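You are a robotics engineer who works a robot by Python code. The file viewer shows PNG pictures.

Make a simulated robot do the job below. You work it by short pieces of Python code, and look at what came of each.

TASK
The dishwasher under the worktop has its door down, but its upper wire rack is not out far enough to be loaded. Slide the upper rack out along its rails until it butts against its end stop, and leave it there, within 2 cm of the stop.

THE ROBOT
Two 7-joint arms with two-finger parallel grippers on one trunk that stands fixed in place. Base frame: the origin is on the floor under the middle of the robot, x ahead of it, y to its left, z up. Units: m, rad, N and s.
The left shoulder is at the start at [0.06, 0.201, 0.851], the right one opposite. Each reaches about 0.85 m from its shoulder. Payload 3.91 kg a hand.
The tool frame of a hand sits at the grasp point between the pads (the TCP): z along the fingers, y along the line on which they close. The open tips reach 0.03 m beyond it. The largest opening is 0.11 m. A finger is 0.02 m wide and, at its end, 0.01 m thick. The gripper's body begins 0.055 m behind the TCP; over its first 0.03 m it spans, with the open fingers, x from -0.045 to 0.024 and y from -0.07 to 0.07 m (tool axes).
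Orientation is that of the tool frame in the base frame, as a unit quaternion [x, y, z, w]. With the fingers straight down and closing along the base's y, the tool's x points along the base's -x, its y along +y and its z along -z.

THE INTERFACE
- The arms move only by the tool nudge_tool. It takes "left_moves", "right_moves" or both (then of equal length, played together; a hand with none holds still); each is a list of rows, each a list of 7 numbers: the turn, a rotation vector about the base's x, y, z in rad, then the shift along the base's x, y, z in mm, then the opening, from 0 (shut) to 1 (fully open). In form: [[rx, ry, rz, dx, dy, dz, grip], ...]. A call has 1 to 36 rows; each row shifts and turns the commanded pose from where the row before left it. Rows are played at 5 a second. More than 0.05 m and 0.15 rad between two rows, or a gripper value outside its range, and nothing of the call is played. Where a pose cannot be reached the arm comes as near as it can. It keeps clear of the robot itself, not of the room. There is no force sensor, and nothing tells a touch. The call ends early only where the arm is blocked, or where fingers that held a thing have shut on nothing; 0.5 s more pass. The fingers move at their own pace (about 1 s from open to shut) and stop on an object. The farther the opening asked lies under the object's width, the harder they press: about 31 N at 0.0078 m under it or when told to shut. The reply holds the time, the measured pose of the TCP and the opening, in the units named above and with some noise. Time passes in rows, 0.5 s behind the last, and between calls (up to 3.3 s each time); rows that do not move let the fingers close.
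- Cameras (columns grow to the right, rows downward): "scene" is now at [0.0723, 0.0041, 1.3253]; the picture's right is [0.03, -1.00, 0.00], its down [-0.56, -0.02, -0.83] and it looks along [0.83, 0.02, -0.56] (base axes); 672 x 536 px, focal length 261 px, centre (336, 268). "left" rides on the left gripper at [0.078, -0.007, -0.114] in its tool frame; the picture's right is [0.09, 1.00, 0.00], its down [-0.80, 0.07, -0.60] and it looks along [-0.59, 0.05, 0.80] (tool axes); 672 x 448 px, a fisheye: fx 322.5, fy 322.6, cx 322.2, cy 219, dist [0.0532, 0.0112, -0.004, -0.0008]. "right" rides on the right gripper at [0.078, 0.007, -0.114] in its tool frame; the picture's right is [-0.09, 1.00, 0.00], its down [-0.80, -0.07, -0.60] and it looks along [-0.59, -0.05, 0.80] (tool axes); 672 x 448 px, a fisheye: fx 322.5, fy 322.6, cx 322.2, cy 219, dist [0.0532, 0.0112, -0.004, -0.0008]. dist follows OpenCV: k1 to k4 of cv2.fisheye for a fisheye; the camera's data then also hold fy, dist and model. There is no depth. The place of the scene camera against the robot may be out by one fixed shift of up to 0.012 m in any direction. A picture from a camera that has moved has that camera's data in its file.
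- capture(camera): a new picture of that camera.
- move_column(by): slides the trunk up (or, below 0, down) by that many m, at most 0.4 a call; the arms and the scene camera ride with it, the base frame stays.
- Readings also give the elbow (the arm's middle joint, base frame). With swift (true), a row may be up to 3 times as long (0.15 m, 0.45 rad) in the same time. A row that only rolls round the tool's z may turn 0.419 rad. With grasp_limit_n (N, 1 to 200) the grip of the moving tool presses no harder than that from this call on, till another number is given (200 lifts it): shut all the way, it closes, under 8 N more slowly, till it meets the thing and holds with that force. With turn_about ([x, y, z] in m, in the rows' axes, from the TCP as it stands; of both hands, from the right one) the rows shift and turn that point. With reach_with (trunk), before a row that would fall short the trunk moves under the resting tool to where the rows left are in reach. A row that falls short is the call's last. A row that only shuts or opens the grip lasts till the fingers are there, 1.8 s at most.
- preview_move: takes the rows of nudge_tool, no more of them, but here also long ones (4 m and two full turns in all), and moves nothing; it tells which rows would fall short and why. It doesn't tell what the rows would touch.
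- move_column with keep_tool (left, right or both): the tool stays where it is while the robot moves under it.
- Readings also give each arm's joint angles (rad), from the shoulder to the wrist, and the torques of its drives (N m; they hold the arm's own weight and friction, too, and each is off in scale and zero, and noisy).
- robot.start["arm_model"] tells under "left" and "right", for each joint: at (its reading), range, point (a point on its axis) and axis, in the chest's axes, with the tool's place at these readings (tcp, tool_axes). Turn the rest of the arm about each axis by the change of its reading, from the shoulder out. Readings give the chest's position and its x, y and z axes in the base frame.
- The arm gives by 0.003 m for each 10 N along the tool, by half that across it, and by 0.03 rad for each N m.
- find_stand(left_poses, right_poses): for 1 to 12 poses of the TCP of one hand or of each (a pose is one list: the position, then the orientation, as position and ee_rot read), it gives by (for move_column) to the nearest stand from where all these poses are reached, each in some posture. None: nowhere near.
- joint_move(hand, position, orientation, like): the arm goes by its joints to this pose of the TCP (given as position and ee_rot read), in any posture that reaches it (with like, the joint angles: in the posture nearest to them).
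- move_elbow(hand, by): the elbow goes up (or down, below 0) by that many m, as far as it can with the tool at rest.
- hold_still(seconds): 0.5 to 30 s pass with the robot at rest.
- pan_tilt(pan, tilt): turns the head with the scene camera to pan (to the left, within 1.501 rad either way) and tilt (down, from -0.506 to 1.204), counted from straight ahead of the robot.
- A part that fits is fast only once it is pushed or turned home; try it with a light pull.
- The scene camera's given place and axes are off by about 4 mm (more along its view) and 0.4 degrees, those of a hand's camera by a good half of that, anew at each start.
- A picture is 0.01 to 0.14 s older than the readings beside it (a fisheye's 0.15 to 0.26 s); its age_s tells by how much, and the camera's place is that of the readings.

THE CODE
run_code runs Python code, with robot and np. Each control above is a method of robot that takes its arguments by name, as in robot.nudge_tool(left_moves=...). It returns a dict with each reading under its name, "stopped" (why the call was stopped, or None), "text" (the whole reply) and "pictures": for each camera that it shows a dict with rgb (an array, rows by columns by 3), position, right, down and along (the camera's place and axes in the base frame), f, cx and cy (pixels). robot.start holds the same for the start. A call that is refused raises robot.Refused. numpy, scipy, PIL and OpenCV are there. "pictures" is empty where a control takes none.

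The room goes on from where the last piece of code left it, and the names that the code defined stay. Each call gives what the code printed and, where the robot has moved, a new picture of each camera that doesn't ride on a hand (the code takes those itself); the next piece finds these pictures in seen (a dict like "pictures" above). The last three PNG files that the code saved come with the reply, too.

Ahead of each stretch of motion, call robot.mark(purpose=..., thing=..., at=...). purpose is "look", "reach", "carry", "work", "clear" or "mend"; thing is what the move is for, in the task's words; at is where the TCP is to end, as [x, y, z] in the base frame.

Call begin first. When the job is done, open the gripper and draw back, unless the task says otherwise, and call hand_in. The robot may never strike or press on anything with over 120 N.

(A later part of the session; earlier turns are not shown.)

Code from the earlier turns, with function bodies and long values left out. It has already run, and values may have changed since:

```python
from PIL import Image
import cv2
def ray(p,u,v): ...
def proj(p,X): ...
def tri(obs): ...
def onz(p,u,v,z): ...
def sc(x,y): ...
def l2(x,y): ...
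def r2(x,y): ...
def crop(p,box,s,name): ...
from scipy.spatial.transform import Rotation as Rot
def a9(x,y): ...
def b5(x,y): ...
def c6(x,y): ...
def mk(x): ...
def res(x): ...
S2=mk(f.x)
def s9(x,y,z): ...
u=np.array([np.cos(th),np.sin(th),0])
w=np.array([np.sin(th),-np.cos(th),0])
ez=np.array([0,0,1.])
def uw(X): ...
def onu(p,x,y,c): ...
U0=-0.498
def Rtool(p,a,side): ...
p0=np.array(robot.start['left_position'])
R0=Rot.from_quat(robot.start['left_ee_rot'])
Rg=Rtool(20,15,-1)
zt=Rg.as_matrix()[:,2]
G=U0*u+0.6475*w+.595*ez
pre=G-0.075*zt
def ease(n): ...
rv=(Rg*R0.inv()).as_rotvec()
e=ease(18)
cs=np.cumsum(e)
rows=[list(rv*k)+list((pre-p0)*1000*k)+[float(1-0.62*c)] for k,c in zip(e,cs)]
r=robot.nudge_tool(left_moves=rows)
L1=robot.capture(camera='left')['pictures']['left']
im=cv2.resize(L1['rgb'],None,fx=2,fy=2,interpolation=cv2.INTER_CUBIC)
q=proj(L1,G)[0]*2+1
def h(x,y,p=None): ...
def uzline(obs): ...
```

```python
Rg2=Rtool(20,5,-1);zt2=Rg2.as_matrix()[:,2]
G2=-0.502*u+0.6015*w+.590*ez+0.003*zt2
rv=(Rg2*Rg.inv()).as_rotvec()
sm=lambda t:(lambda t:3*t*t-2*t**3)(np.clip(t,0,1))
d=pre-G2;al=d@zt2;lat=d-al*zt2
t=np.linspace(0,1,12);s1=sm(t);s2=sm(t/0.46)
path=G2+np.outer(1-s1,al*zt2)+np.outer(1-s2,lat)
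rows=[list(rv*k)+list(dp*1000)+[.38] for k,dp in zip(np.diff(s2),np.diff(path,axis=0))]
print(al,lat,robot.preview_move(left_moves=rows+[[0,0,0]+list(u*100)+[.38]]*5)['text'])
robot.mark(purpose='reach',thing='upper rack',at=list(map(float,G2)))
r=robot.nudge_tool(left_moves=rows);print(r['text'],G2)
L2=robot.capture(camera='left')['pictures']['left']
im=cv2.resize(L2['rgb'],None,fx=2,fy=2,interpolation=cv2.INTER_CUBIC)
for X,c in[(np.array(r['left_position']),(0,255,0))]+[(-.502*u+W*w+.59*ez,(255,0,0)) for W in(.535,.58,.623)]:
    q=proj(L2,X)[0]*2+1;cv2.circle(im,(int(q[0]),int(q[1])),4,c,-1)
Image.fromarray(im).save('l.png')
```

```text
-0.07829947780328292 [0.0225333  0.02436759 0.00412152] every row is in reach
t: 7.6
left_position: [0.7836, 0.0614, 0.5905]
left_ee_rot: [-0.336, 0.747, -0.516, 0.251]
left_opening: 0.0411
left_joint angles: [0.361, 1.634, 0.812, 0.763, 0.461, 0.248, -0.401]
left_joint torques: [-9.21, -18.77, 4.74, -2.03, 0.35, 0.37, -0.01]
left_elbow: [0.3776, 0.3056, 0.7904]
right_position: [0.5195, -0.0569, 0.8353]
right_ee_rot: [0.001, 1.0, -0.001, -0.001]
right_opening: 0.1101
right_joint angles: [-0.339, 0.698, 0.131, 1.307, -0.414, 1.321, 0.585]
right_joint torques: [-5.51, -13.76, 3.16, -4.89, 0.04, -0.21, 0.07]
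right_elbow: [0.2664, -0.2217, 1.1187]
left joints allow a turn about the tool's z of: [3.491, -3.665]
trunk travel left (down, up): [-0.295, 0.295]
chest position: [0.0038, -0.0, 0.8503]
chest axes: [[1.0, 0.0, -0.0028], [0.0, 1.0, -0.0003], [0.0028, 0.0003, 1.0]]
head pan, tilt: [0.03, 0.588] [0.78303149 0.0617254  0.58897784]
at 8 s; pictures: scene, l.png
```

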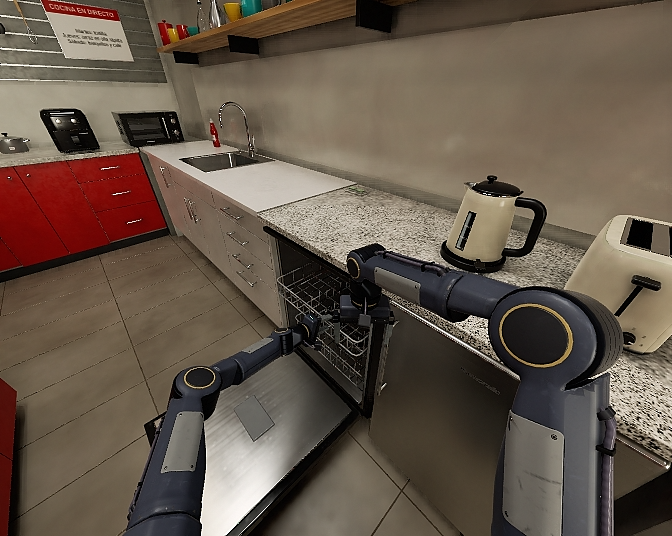

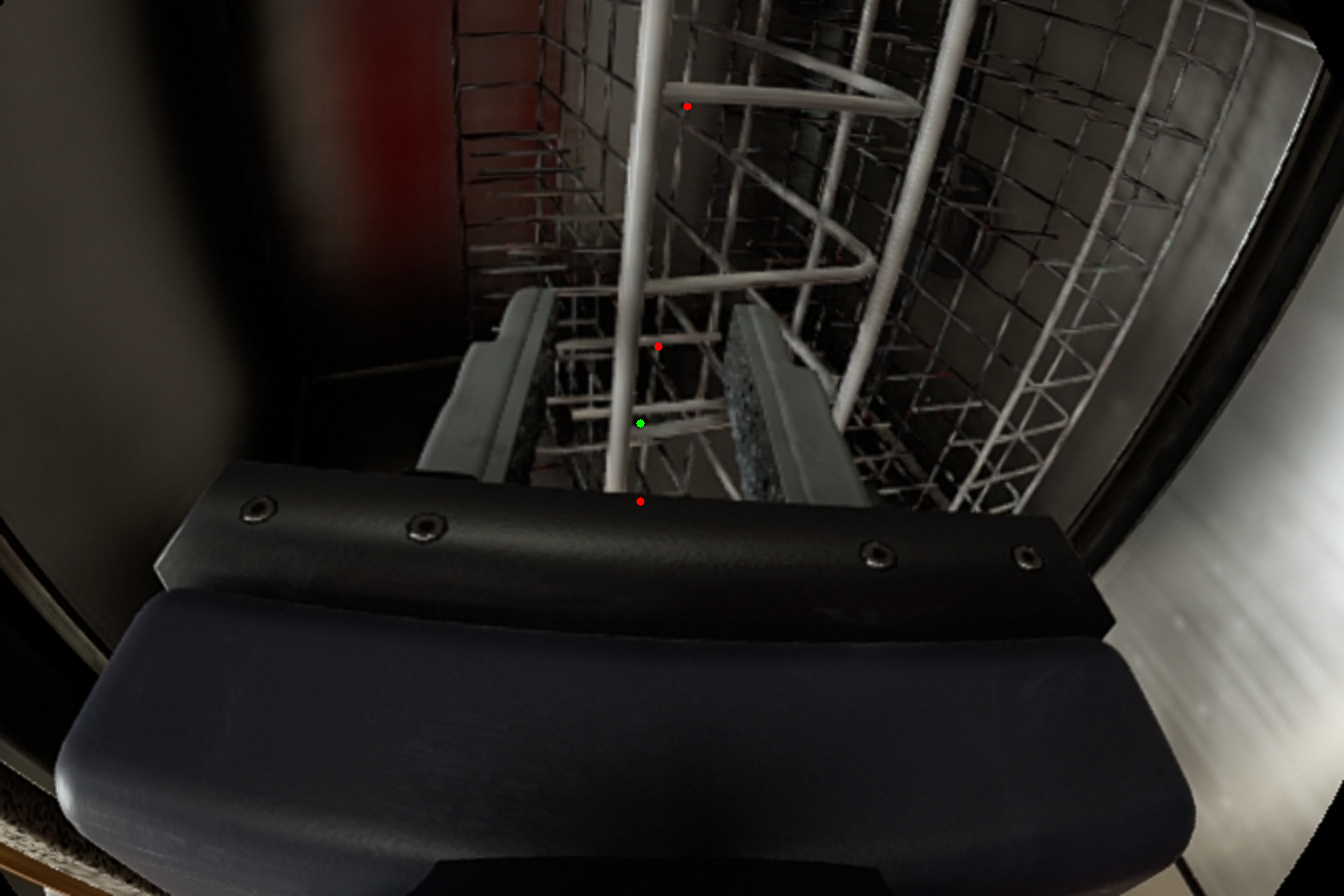

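```python
for U in(-.51,-.52,-.525,-.53,-.535,-.54):
    print(U,'top',[uw(onu(*h(*q,L2),U))[1:] for q in[(650,91),(631,288),(620,437)]],'low',[uw(onu(*h(*q,L2),U))[1:] for q in[(938,108),(890,268)]])
print(uw(np.array(r['left_position'])))
M=Rot.from_quat(r['left_ee_rot']).as_matrix();T=np.array(r['left_position'])
for y in(-.03,-.0205,.0205,.03):
    for x in(-.01,.01):
        X=T+M@[x,y,.03];print(x,y,uw(X),proj(L2,X)[0]*2+1)
crop(L2,(230,100,450,260),6,'a.png')
crop(seen['scene'],(265,255,375,365),10,'b.png')
```

```text
-0.51 top [array([0.5343, 0.5934]), array([0.5713, 0.5936]), array([0.6092, 0.5933])] low [array([0.533 , 0.5312]), array([0.5706, 0.5314])]
-0.52 top [array([0.5365, 0.5896]), array([0.5771, 0.5898]), array([0.6187, 0.5895])] low [array([0.535 , 0.5213]), array([0.5764, 0.5215])]
-0.525 top [array([0.5375, 0.5877]), array([0.58  , 0.5879]), array([0.6234, 0.5876])] low [array([0.536 , 0.5163]), array([0.5792, 0.5165])]
-0.53 top [array([0.5386, 0.5858]), array([0.5829, 0.586 ]), array([0.6282, 0.5856])] low [array([0.537 , 0.5113]), array([0.5821, 0.5115])]
-0.535 top [array([0.5397, 0.5838]), array([0.5858, 0.5841]), array([0.6329, 0.5837])] low [array([0.538 , 0.5064]), array([0.5849, 0.5066])]
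-0.54 top [array([0.5407, 0.5819]), array([0.5887, 0.5823]), array([0.6377, 0.5818])] low [array([0.539 , 0.5014]), array([0.5878, 0.5016])]
[-0.5054  0.6019  0.5905]
-0.01 -0.03 [-0.5429  0.6148  0.6087] [524.41963458 381.01941093]
0.01 -0.03 [-0.5447  0.5949  0.6082] [523.21272413 311.69436257]
-0.01 -0.0205 [-0.5396  0.6148  0.5998] [560.40836553 383.39730807]
0.01 -0.0205 [-0.5414  0.5948  0.5992] [561.58890245 314.01919437]
-0.01 0.0205 [-0.5256  0.6146  0.5613] [716.35307141 394.70442566]
0.01 0.0205 [-0.5274  0.5947  0.5607] [727.87146706 326.80722057]
-0.01 0.03 [-0.5223  0.6146  0.5524] [751.5803649  397.48466755]
0.01 0.03 [-0.5241  0.5946  0.5518] [765.2912982  330.29485636]
at 8 s; pictures: a.png, b.png
```

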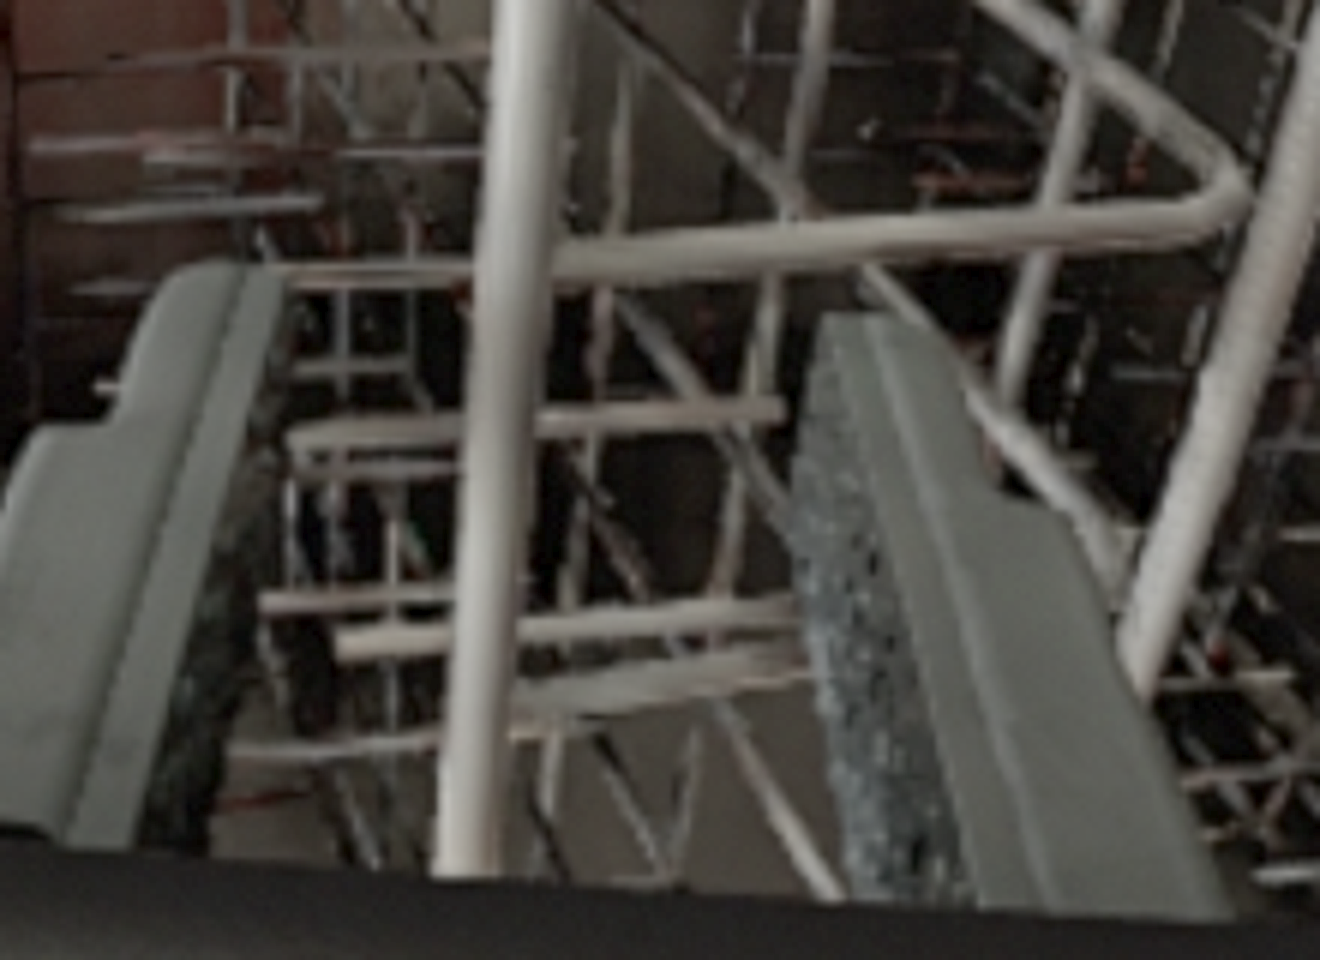

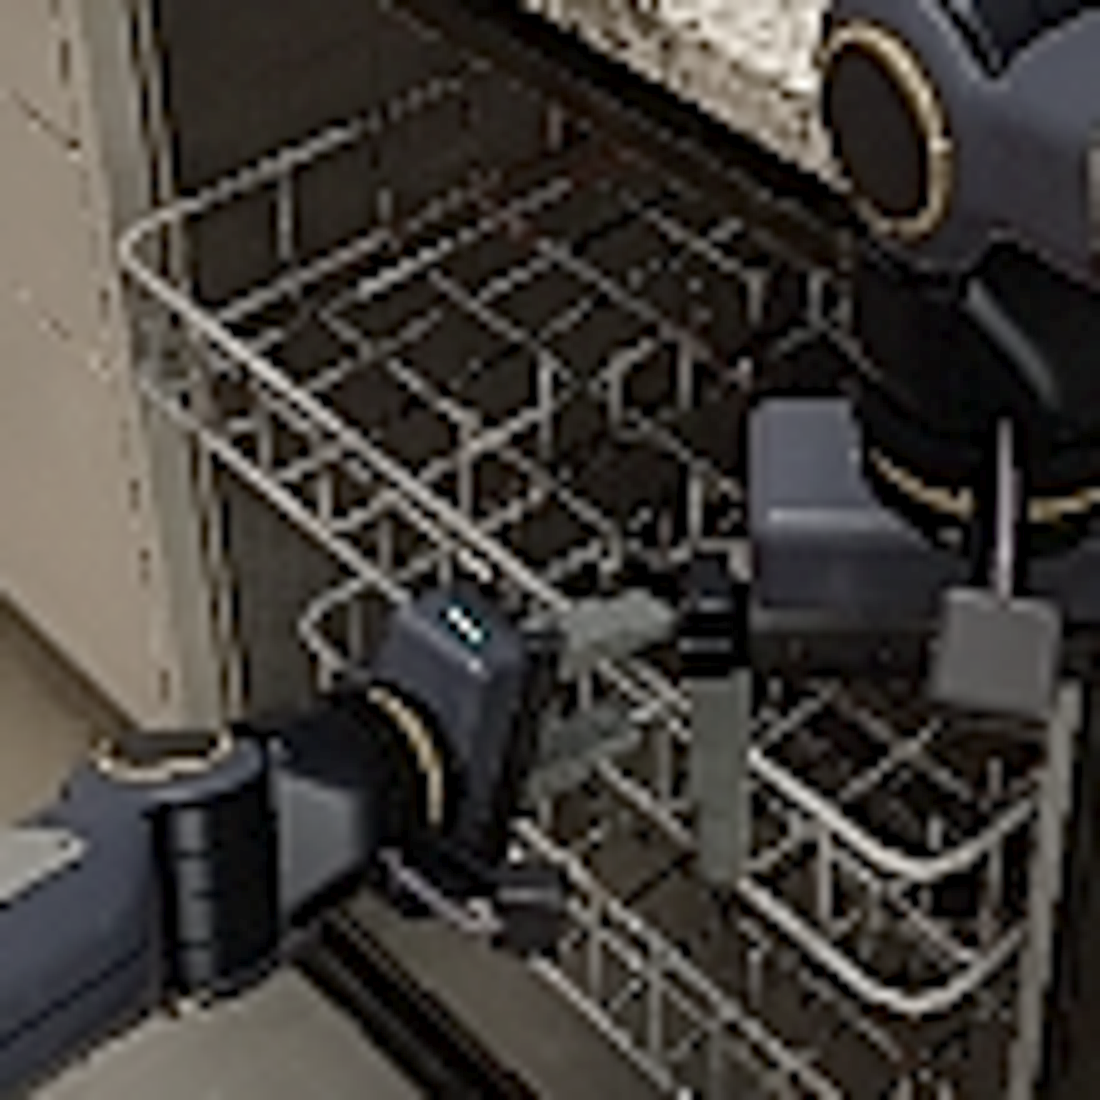

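```python
rim=-0.527*u+0.600*w+0.588*ez
off=np.array(r['left_position'])-G2   # measured minus commanded
loc0=Rg2.inv().apply(rim-off-G2);loc1=np.array([0,-0.0095,0.003]);print(loc0,off)
t=np.linspace(0,1,11);s=sm(t)
Rs=[Rtool(20+36*k,5+13*k,-1) for k in s]
Ps=[rim-off-Rk.apply(loc0+(loc1-loc0)*np.array([k,min(1,2*k),k**1.5])) for Rk,k in zip(Rs,s)]
rows=[list((Rs[i+1]*Rs[i].inv()).as_rotvec())+list((Ps[i+1]-Ps[i])*1000)+[.38] for i in range(10)]
for Rk,Pk in zip(Rs,Ps): print(uw(Pk+off+Rk.apply([.01,.0205,.03])),uw(Pk+off+Rk.apply([-.01,-.03,.03])),uw(Pk+Rk.apply([-.045,-.085,-.085])))
pv=robot.preview_move(left_moves=rows+[[0,0,0]+list(u*90)+[.38]]*5)['text'];print(pv)
if pv.startswith('every row'):
    robot.mark(purpose='mend',thing='upper rack',at=list(map(float,Ps[-1])))
    r=robot.nudge_tool(left_moves=rows);print(r['text'],Ps[-1]);Pc=Ps[-1].copy();Rc=Rs[-1]
    L3=robot.capture(camera='left')['pictures']['left']
    im=cv2.resize(L3['rgb'],None,fx=2,fy=2,interpolation=cv2.INTER_CUBIC)
    for X,c in[(np.array(r['left_position']),(0,255,0))]+[(-.527*u+W*w+z*ez,(255,0,0)) for W in(.49,.535,.58,.623) for z in(.588,.515)]:
        q=proj(L3,X)[0]*2+1;cv2.circle(im,(int(q[0]),int(q[1])),4,c,-1)
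    Image.fromarray(im).save('l.png')
    crop(robot.capture(camera='scene')['pictures']['scene'],(265,255,375,365),10,'b.png')
```

```text
[ 0.00377187 -0.00502509  0.0208665 ] [ 0.00056851 -0.0003254   0.00152216]
[-0.5273  0.5946  0.5607] [-0.543   0.6145  0.6088] [-0.4506  0.6392  0.6992]
[-0.5269  0.5946  0.5604] [-0.5432  0.6145  0.6082] [-0.4524  0.6384  0.7003]
[-0.5259  0.5945  0.5596] [-0.5442  0.6144  0.6067] [-0.4575  0.6363  0.7031]
[-0.5246  0.5945  0.5582] [-0.5458  0.6143  0.6042] [-0.4657  0.6332  0.7066]
[-0.5233  0.5947  0.5563] [-0.5477  0.6144  0.6006] [-0.4764  0.6296  0.7098]
[-0.5217  0.5951  0.554 ] [-0.5497  0.6147  0.5963] [-0.4886  0.6259  0.7118]
[-0.5209  0.5958  0.5525] [-0.5522  0.6153  0.5924] [-0.502   0.6225  0.7132]
[-0.5201  0.5968  0.5507] [-0.5542  0.6161  0.5883] [-0.5146  0.6195  0.713 ]
[-0.5192  0.5978  0.5491] [-0.5556  0.6169  0.5845] [-0.5249  0.6173  0.7117]
[-0.5185  0.5985  0.5478] [-0.5564  0.6176  0.5818] [-0.5319  0.6159  0.7103]
[-0.5182  0.5988  0.5474] [-0.5566  0.6179  0.5807] [-0.5344  0.6154  0.7096]
every row is in reach
t: 10.4
left_position: [0.788, 0.0504, 0.5836]
left_ee_rot: [-0.402, 0.856, -0.211, 0.249]
left_opening: 0.0411
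left_joint angles: [-0.279, 1.571, -0.6, 0.565, 0.508, 0.468, 0.827]
left_joint torques: [-8.54, -21.57, -0.35, -6.56, 0.24, -0.89, -0.12]
left_elbow: [0.3853, 0.1154, 0.883]
right_position: [0.5193, -0.0557, 0.8338]
right_ee_rot: [0.001, 1.0, 0.0, -0.001]
right_opening: 0.1101
right_joint angles: [-0.339, 0.698, 0.131, 1.307, -0.414, 1.321, 0.585]
right_joint torques: [-5.45, -13.36, 3.2, -5.16, 0.05, -0.22, 0.04]
right_elbow: [0.2645, -0.2238, 1.118]
left joints allow a turn about the tool's z of: [4.363, -2.269]
trunk travel left (down, up): [-0.295, 0.295]
chest position: [0.002, -0.0008, 0.8506]
chest axes: [[1.0, 0.0, -0.0029], [0.0, 1.0, 0.0002], [0.0029, -0.0002, 1.0]]
head pan, tilt: [0.03, 0.588] [0.78946118 0.05109363 0.5835309 ]
at 10 s; pictures: scene, l.png, b.png
```

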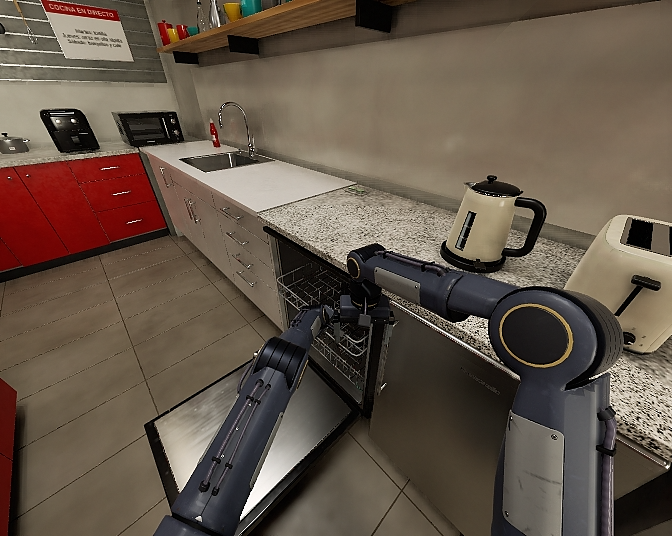

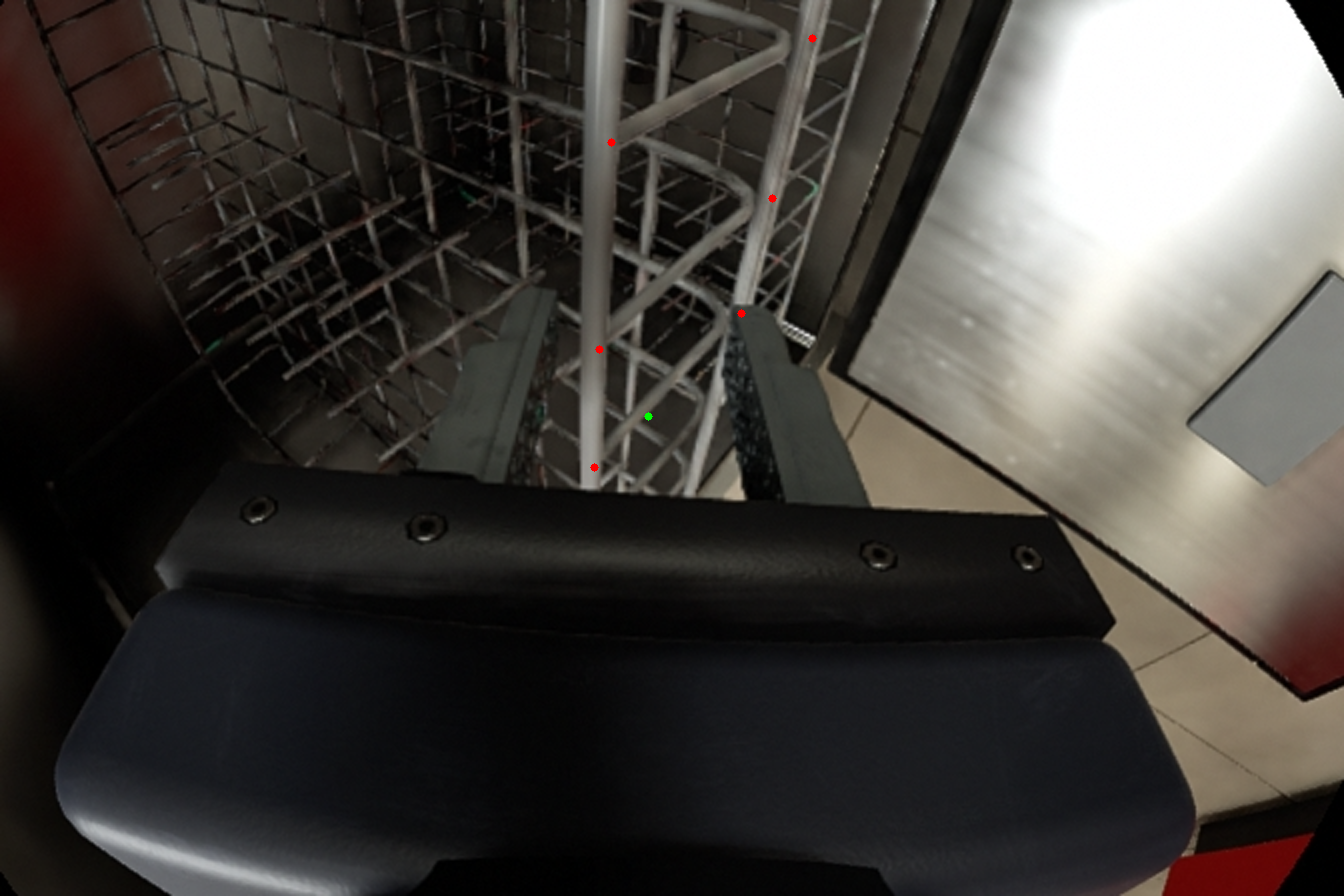

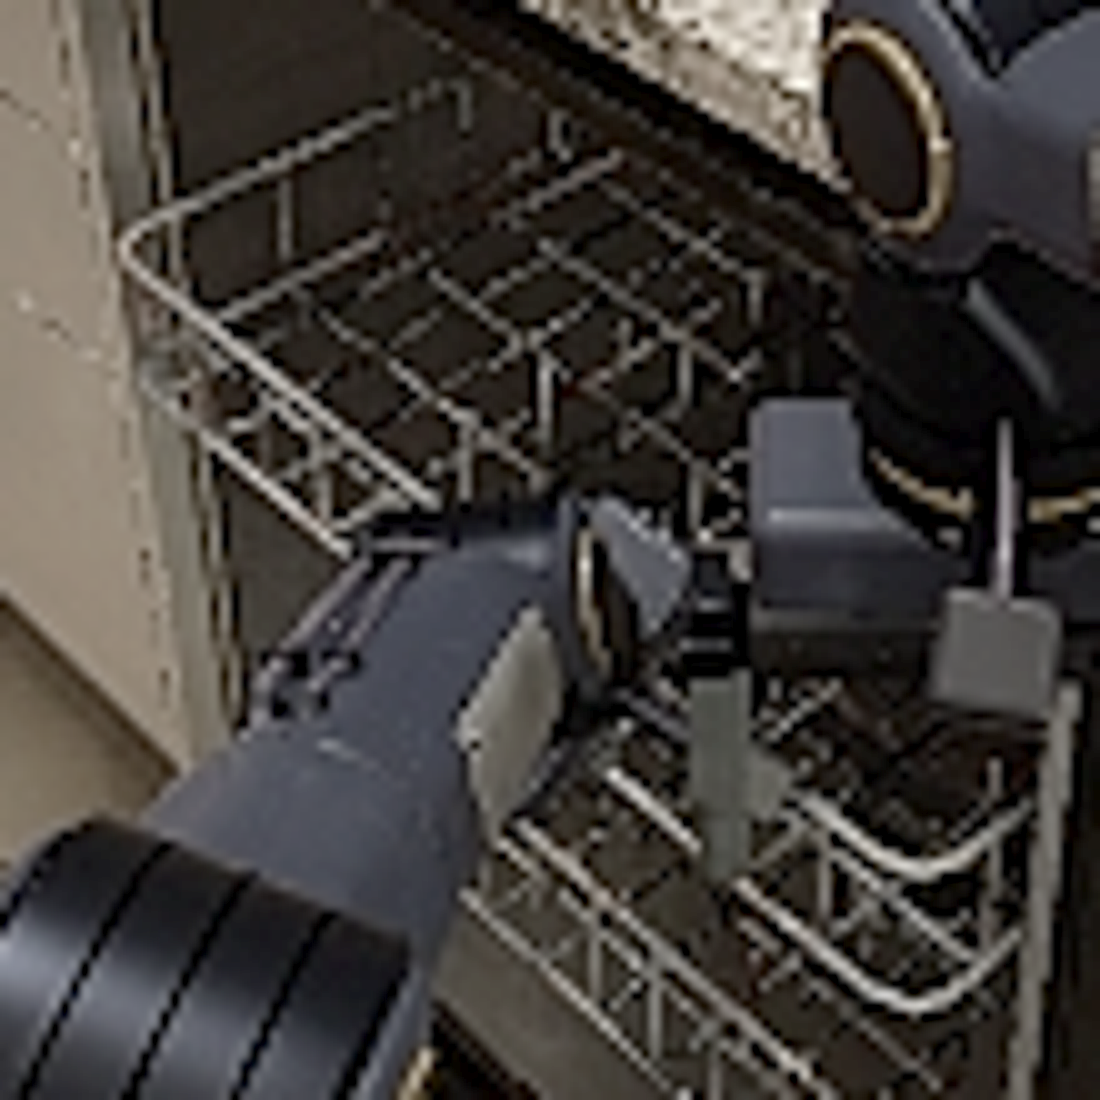

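```python
obs=[h(1030,185),h(1080,260,L2),h(838,110,L3),b5(670,265)]
A,b=zip(*[uzline(o) for o in obs]);A=np.array(A);b=np.array(b);x=np.linalg.lstsq(A,b,rcond=None)[0];print('lower rack rim',x,A@x-b)
AM=robot.start['arm_model']['left']
def jac(r):
    q=np.array(r['left_joint angles'])-AM['at'];pt=np.array(AM['point'],float);ax=np.array(AM['axis'],float);tcp=np.array(AM['tcp'],float)
    for i in range(7):
        Ri=Rot.from_rotvec(ax[i]*q[i])
        for j in range(i+1,7): pt[j]=pt[i]+Ri.apply(pt[j]-pt[i]);ax[j]=Ri.apply(ax[j])
        tcp=pt[i]+Ri.apply(tcp-pt[i])
    return np.cross(ax,tcp-pt)
log=[]
def rec(r):
    T=np.array(r['left_position']);e=(Rot.from_quat(r['left_ee_rot'])*Rc.inv()).as_rotvec()
    d=dict(cmd=Pc@u,err=uw(T-Pc)*1000,rot=uw(e),op=r['left_opening'],tau=np.array(r['left_joint torques']),J=jac(r))
    d['dF']=uw(np.linalg.lstsq(d['J'],d['tau']-log[-1]['tau'],rcond=None)[0]) if log else np.zeros(3)
    log.append(d);print(round(d['cmd'],4),'err',d['err'],'rot',d['rot'],'op',d['op'],'tau',d['tau'],'dF',d['dF'].round(1),r['stopped']);return d
rec(r)
robot.mark(purpose='reach',thing='upper rack',at=list(map(float,Pc)))
r=robot.nudge_tool(left_moves=[[0,0,0,0,0,0,0]],grasp_limit_n=15);rec(r)
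def shot(n='l.png'):
    p=robot.capture(camera='left')['pictures']['left'];Image.fromarray(cv2.resize(p['rgb'],None,fx=2,fy=2,interpolation=cv2.INTER_CUBIC)).save(n);return p
L4=shot()
```

```text
lower rack rim [-0.57809238  0.31990238] [-0.00153748 -0.0088216   0.00490552  0.00573864]
-0.5169 err [ 0.5 -1.5  0.1] rot [-0.0006 -0.0021  0.0045] op 0.0411 tau [ -8.54 -21.57  -0.35  -6.56   0.24  -0.89  -0.12] dF [0. 0. 0.] None
-0.5169 err [-0.1 -0.7  2.1] rot [ 0.001   0.0066 -0.002 ] op 0.0227 tau [ -8.11 -19.25  -0.94  -6.42   0.09  -0.85  -0.04] dF [-4.4  2.8 -4.8] None
at 12 s; pictures: scene, l.png
```

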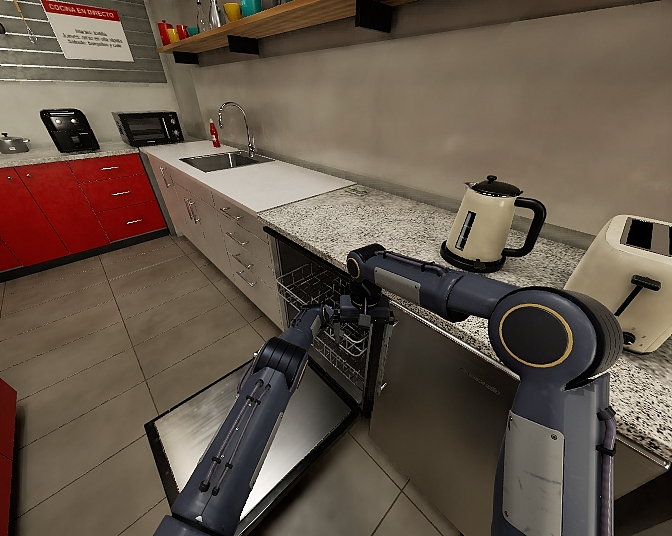

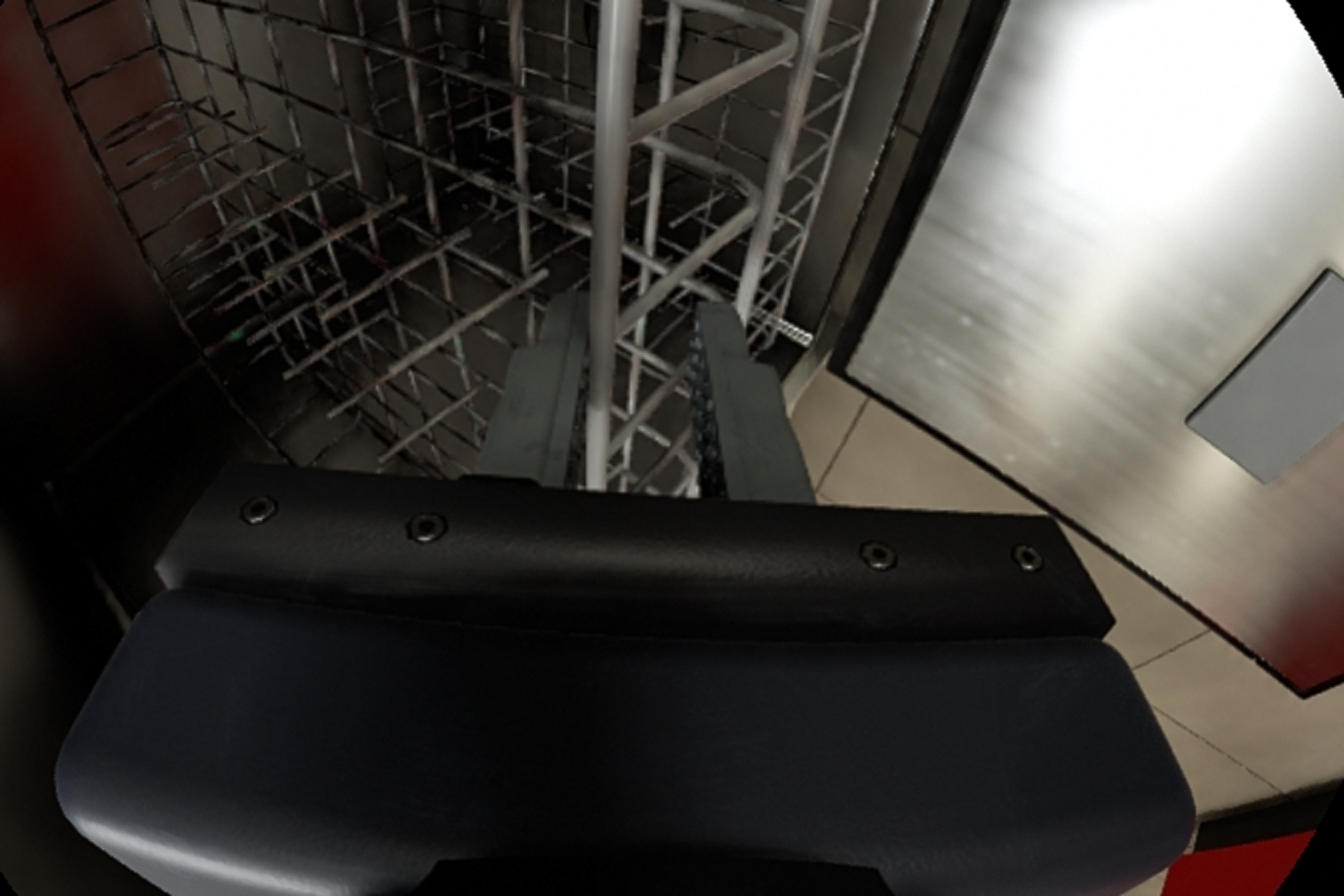

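```python
robot.mark(purpose='work',thing='upper rack',at=list(map(float,Pc+0.15*u)))
r=robot.nudge_tool(left_moves=[[0,0,0]+list(u*150*k)+[0] for k in ease(13)]);Pc=Pc+0.15*u;rec(r);print(r['text'])
L5=shot()
crop(robot.capture(camera='right')['pictures']['right'],(250,30,600,280),4,'c.png')
```

```text
-0.3669 err [-0.4 -3.   2.2] rot [ 0.0022  0.0097 -0.0028] op 0.0223 tau [ -5.58 -17.13   0.52  -5.19   0.14  -0.86  -0.04] dF [-0.2  0.5 -4.3] None
t: 14.8
left_position: [0.6825, 0.1557, 0.5857]
left_ee_rot: [-0.399, 0.859, -0.207, 0.245]
left_opening: 0.0223
left_joint angles: [-0.063, 1.138, -0.182, 1.337, 0.452, 0.045, 0.351]
left_joint torques: [-5.58, -17.13, 0.52, -5.19, 0.14, -0.86, -0.04]
left_elbow: [0.3641, 0.2286, 0.9912]
right_position: [0.5191, -0.0554, 0.8339]
right_ee_rot: [0.0, 1.0, 0.0, -0.001]
right_opening: 0.1101
right_joint angles: [-0.339, 0.698, 0.131, 1.306, -0.414, 1.321, 0.585]
right_joint torques: [-5.38, -13.84, 3.14, -4.78, 0.02, -0.28, 0.06]
right_elbow: [0.2641, -0.2219, 1.1222]
left joints allow a turn about the tool's z of: [5.061, -3.491]
trunk travel left (down, up): [-0.295, 0.295]
chest position: [0.0016, -0.0006, 0.8506]
chest axes: [[1.0, 0.0, -0.0023], [0.0, 1.0, 0.0], [0.0023, 0.0, 1.0]]
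head pan, tilt: [0.03, 0.588]
at 15 s; pictures: scene, l.png, c.png
```

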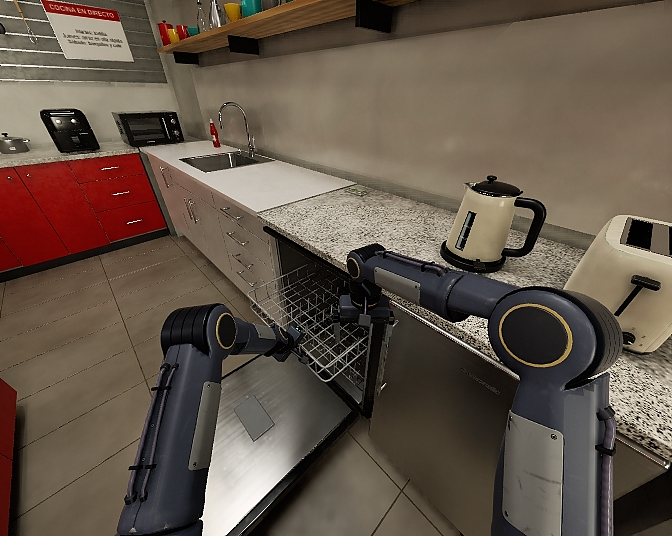

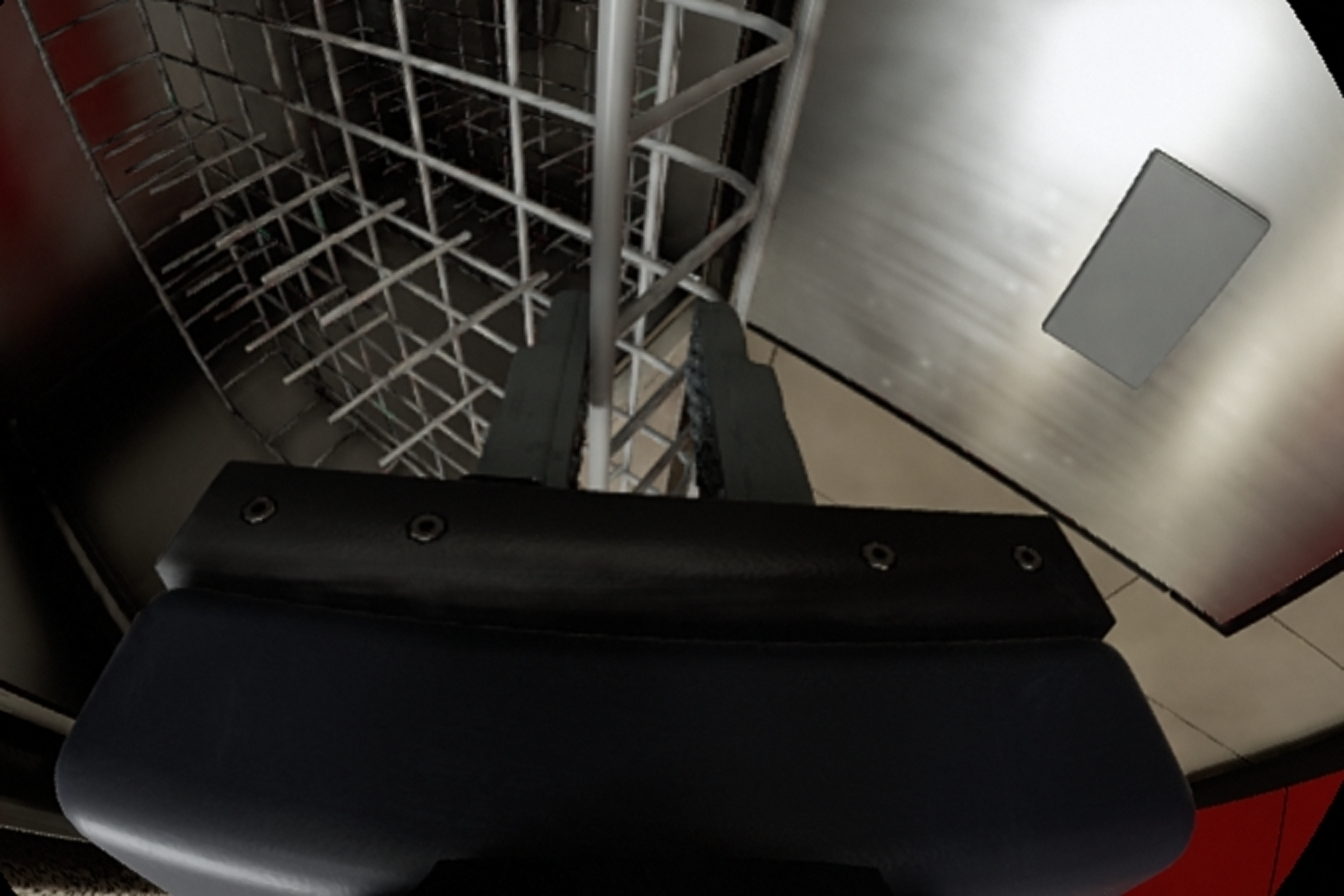

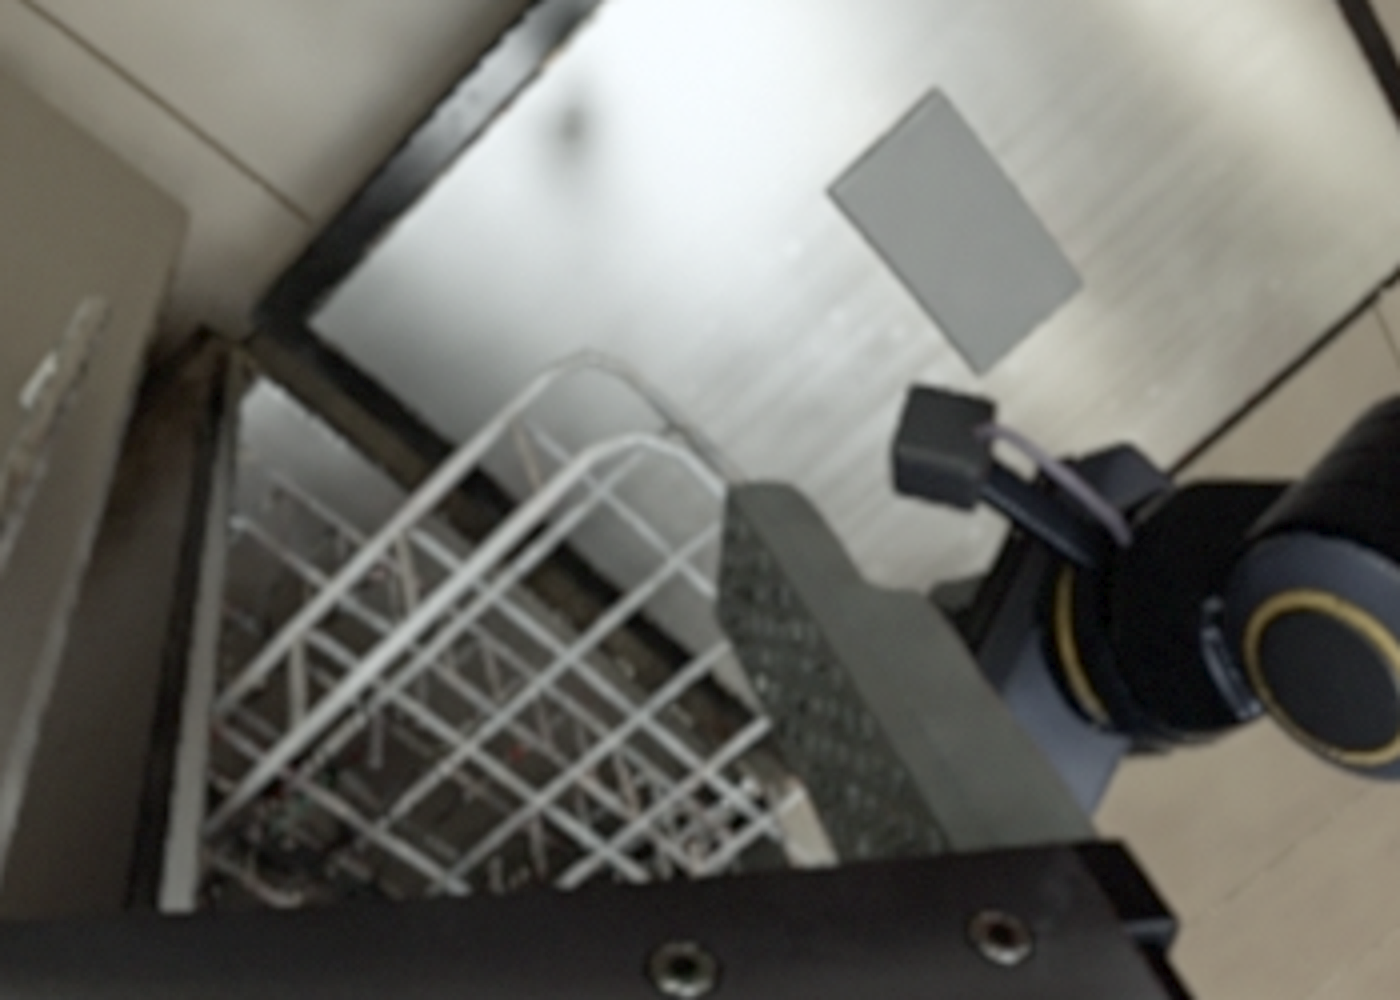

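```python
ud=u-0.012*w;ud/=np.linalg.norm(ud)
robot.mark(purpose='work',thing='upper rack',at=list(map(float,Pc+0.18*ud)))
base=log[-1]
for i in range(15):
    r=robot.nudge_tool(left_moves=[[0,0,0]+list(ud*7.5)+[0]]*2);Pc=Pc+0.015*ud;d=rec(r)
    if r['stopped'] or d['err'][0]<base['err'][0]-2.2 or abs(d['op']-base['op'])>0.0015 or abs(d['dF'][0])>11 or abs(d['dF'][0]+log[-2]['dF'][0])>15 or np.abs(d['err']).max()>6: break
L6=shot()
```

```text
-0.3519 err [ 1.1 -3.4  2.1] rot [ 0.0022  0.0097 -0.0028] op 0.0223 tau [ -6.11 -16.61   0.29  -5.59   0.26  -0.94   0.05] dF [-2.   1.1 -1.6] None
-0.3369 err [ 0.8 -2.5  2.4] rot [ 0.0004  0.009  -0.0023] op 0.0223 tau [ -5.28 -15.59   1.1   -3.45   0.02  -0.66  -0.08] dF [ 3.4 -3.7  0.4] None
-0.3219 err [-1.9 -2.   2. ] rot [ 0.0004  0.009  -0.0023] op 0.0223 tau [ -6.15 -16.59   1.55  -4.62   0.13  -0.77  -0.02] dF [-1.9  1.   1.1] None
-0.3069 err [ 1.7 -2.9  1.9] rot [ 0.0004  0.009  -0.0023] op 0.0223 tau [ -6.1  -16.15   1.12  -5.16   0.23  -0.84   0.03] dF [-1.5  1.8 -1.9] None
-0.2919 err [ 0.5 -2.   2.6] rot [ 0.0004  0.009  -0.0023] op 0.0223 tau [-5.290e+00 -1.475e+01  8.000e-01 -4.070e+00  1.900e-01 -6.100e-01
 -1.000e-02] dF [ 1.  -0.8 -2.1] None
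-0.2769 err [ 1.1 -2.3  1.7] rot [ 0.0022  0.0097 -0.0028] op 0.0223 tau [ -6.08 -15.91   1.51  -4.64   0.15  -0.88   0.  ] dF [-0.6 -0.1  2.3] None
-0.2619 err [ 0.5 -1.1  1.3] rot [ 0.0022  0.0079 -0.005 ] op 0.0223 tau [ -6.32 -15.4    1.98  -4.92   0.19  -0.88   0.03] dF [-1.9  0.7 -1.4] None
-0.2469 err [ 1.4 -1.7  2.4] rot [ 0.0004  0.0107 -0.0001] op 0.0223 tau [ -5.45 -14.26   2.48  -3.9   -0.03  -0.54  -0.07] dF [ 0.7 -1.4 -1.3] None
-0.2319 err [-0.9 -2.5  2.3] rot [ 0.0028  0.0079 -0.0032] op 0.0223 tau [ -6.2  -14.93   2.3   -4.5    0.2   -0.68   0.05] dF [-0.7  0.7  0.9] None
-0.2169 err [-0.1 -1.2  2.7] rot [ 0.001   0.0066 -0.002 ] op 0.0223 tau [ -5.66 -14.95   2.33  -3.63   0.07  -0.53  -0.02] dF [ 2.1 -1.9  1.2] None
-0.2019 err [ 0.6 -1.9  2.4] rot [ 0.001   0.0066 -0.002 ] op 0.0223 tau [ -4.8  -13.94   1.79  -3.6    0.11  -0.72  -0.05] dF [-0.3  1.2 -3. ] None
-0.1869 err [ 0.6 -2.5  2.5] rot [ 0.001   0.0066 -0.002 ] op 0.0223 tau [ -5.57 -15.28   2.52  -4.36   0.15  -0.81   0.  ] dF [-0.6  0.4  2.8] None
-0.1719 err [-4.4 -2.1  3.7] rot [ 0.001   0.0066 -0.002 ] op 0.0223 tau [ -0.93 -13.66  -0.32  -3.18   0.14  -0.63  -0.14] dF [ 6.6 -0.1 -4.4] None
at 24 s; pictures: scene, l.png
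```

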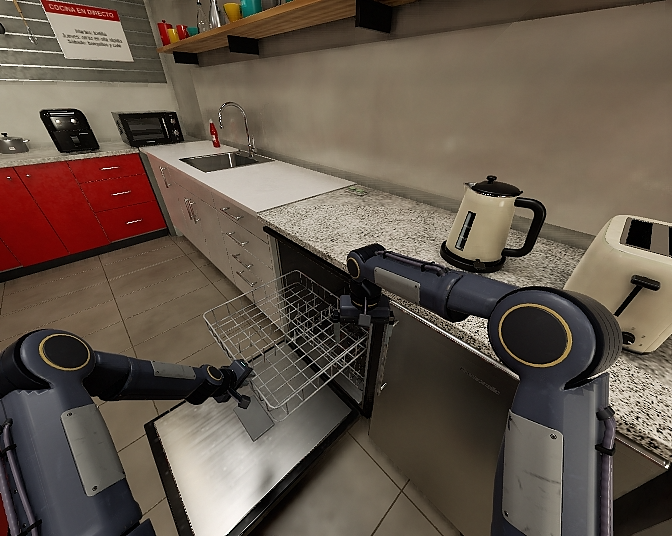

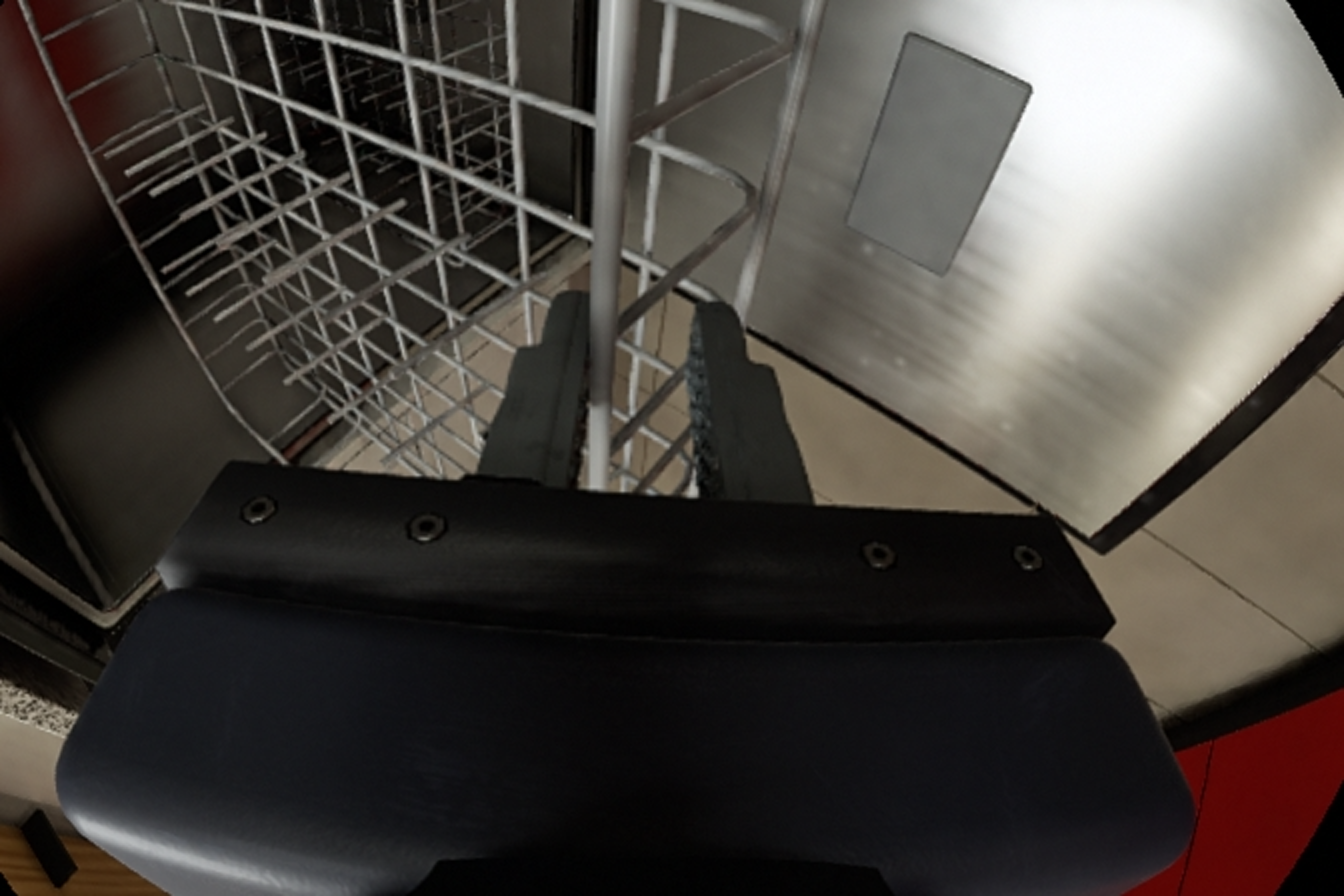

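```python
Ra=robot.capture(camera='right')['pictures']['right'];Sa=seen['scene']
robot.mark(purpose='work',thing='upper rack',at=list(map(float,Pc+0.01*ud)))
r=robot.nudge_tool(left_moves=[[0,0,0]+list(ud*5)+[0]]*2);Pc=Pc+0.010*ud;d=rec(r);print(r['text'])
L7=shot()
def shift(a,b,box):
    x0,y0,x1,y1=box;g=lambda p:cv2.cvtColor(p['rgb'],cv2.COLOR_RGB2GRAY)
    m=cv2.matchTemplate(g(b)[y0-10:y1+10,x0-10:x1+10],g(a)[y0:y1,x0:x1],cv2.TM_CCOEFF_NORMED);m=cv2.resize(m,None,fx=9,fy=9,interpolation=cv2.INTER_CUBIC)
    return (np.array(cv2.minMaxLoc(m)[3])-94)/9
print('door shift in hand cam px',shift(L6,L7,(420,12,520,140)))
X=np.array([0.664,0.459,0.168]);print('expected for 10 mm',proj(L6,X-0.01*u)-proj(L6,X))
```

```text
-0.1619 err [-12.4  -3.2   4.7] rot [-0.0031 -0.0128 -0.0015] op 0.0223 tau [  7.83 -15.45  -9.76   0.08   0.79  -0.17  -0.24] dF [24.5 -5.4  3.3] None
t: 25.5
left_position: [0.5453, 0.2915, 0.5882]
left_ee_rot: [-0.399, 0.855, -0.216, 0.251]
left_opening: 0.0223
left_joint angles: [0.623, 0.86, 0.284, 1.838, 0.087, -0.171, 0.159]
left_joint torques: [7.83, -15.45, -9.76, 0.08, 0.79, -0.17, -0.24]
left_elbow: [0.2697, 0.4195, 1.0074]
right_position: [0.5189, -0.0551, 0.8347]
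right_ee_rot: [0.0, 1.0, 0.0, -0.001]
right_opening: 0.1101
right_joint angles: [-0.34, 0.698, 0.131, 1.306, -0.414, 1.321, 0.585]
right_joint torques: [-5.47, -13.47, 3.29, -4.89, 0.04, -0.28, 0.06]
right_elbow: [0.2654, -0.2223, 1.1191]
left joints allow a turn about the tool's z of: [5.585, -4.887]
trunk travel left (down, up): [-0.295, 0.295]
chest position: [0.0032, -0.0008, 0.85]
chest axes: [[1.0, -0.0007, -0.0033], [0.0007, 1.0, 0.0006], [0.0033, -0.0006, 1.0]]
head pan, tilt: [0.03, 0.588]
door shift in hand cam px [4.88888889 0.66666667]
expected for 10 mm [[-5.15309752 -2.7947362 ]]
at 26 s; pictures: scene, l.png
```

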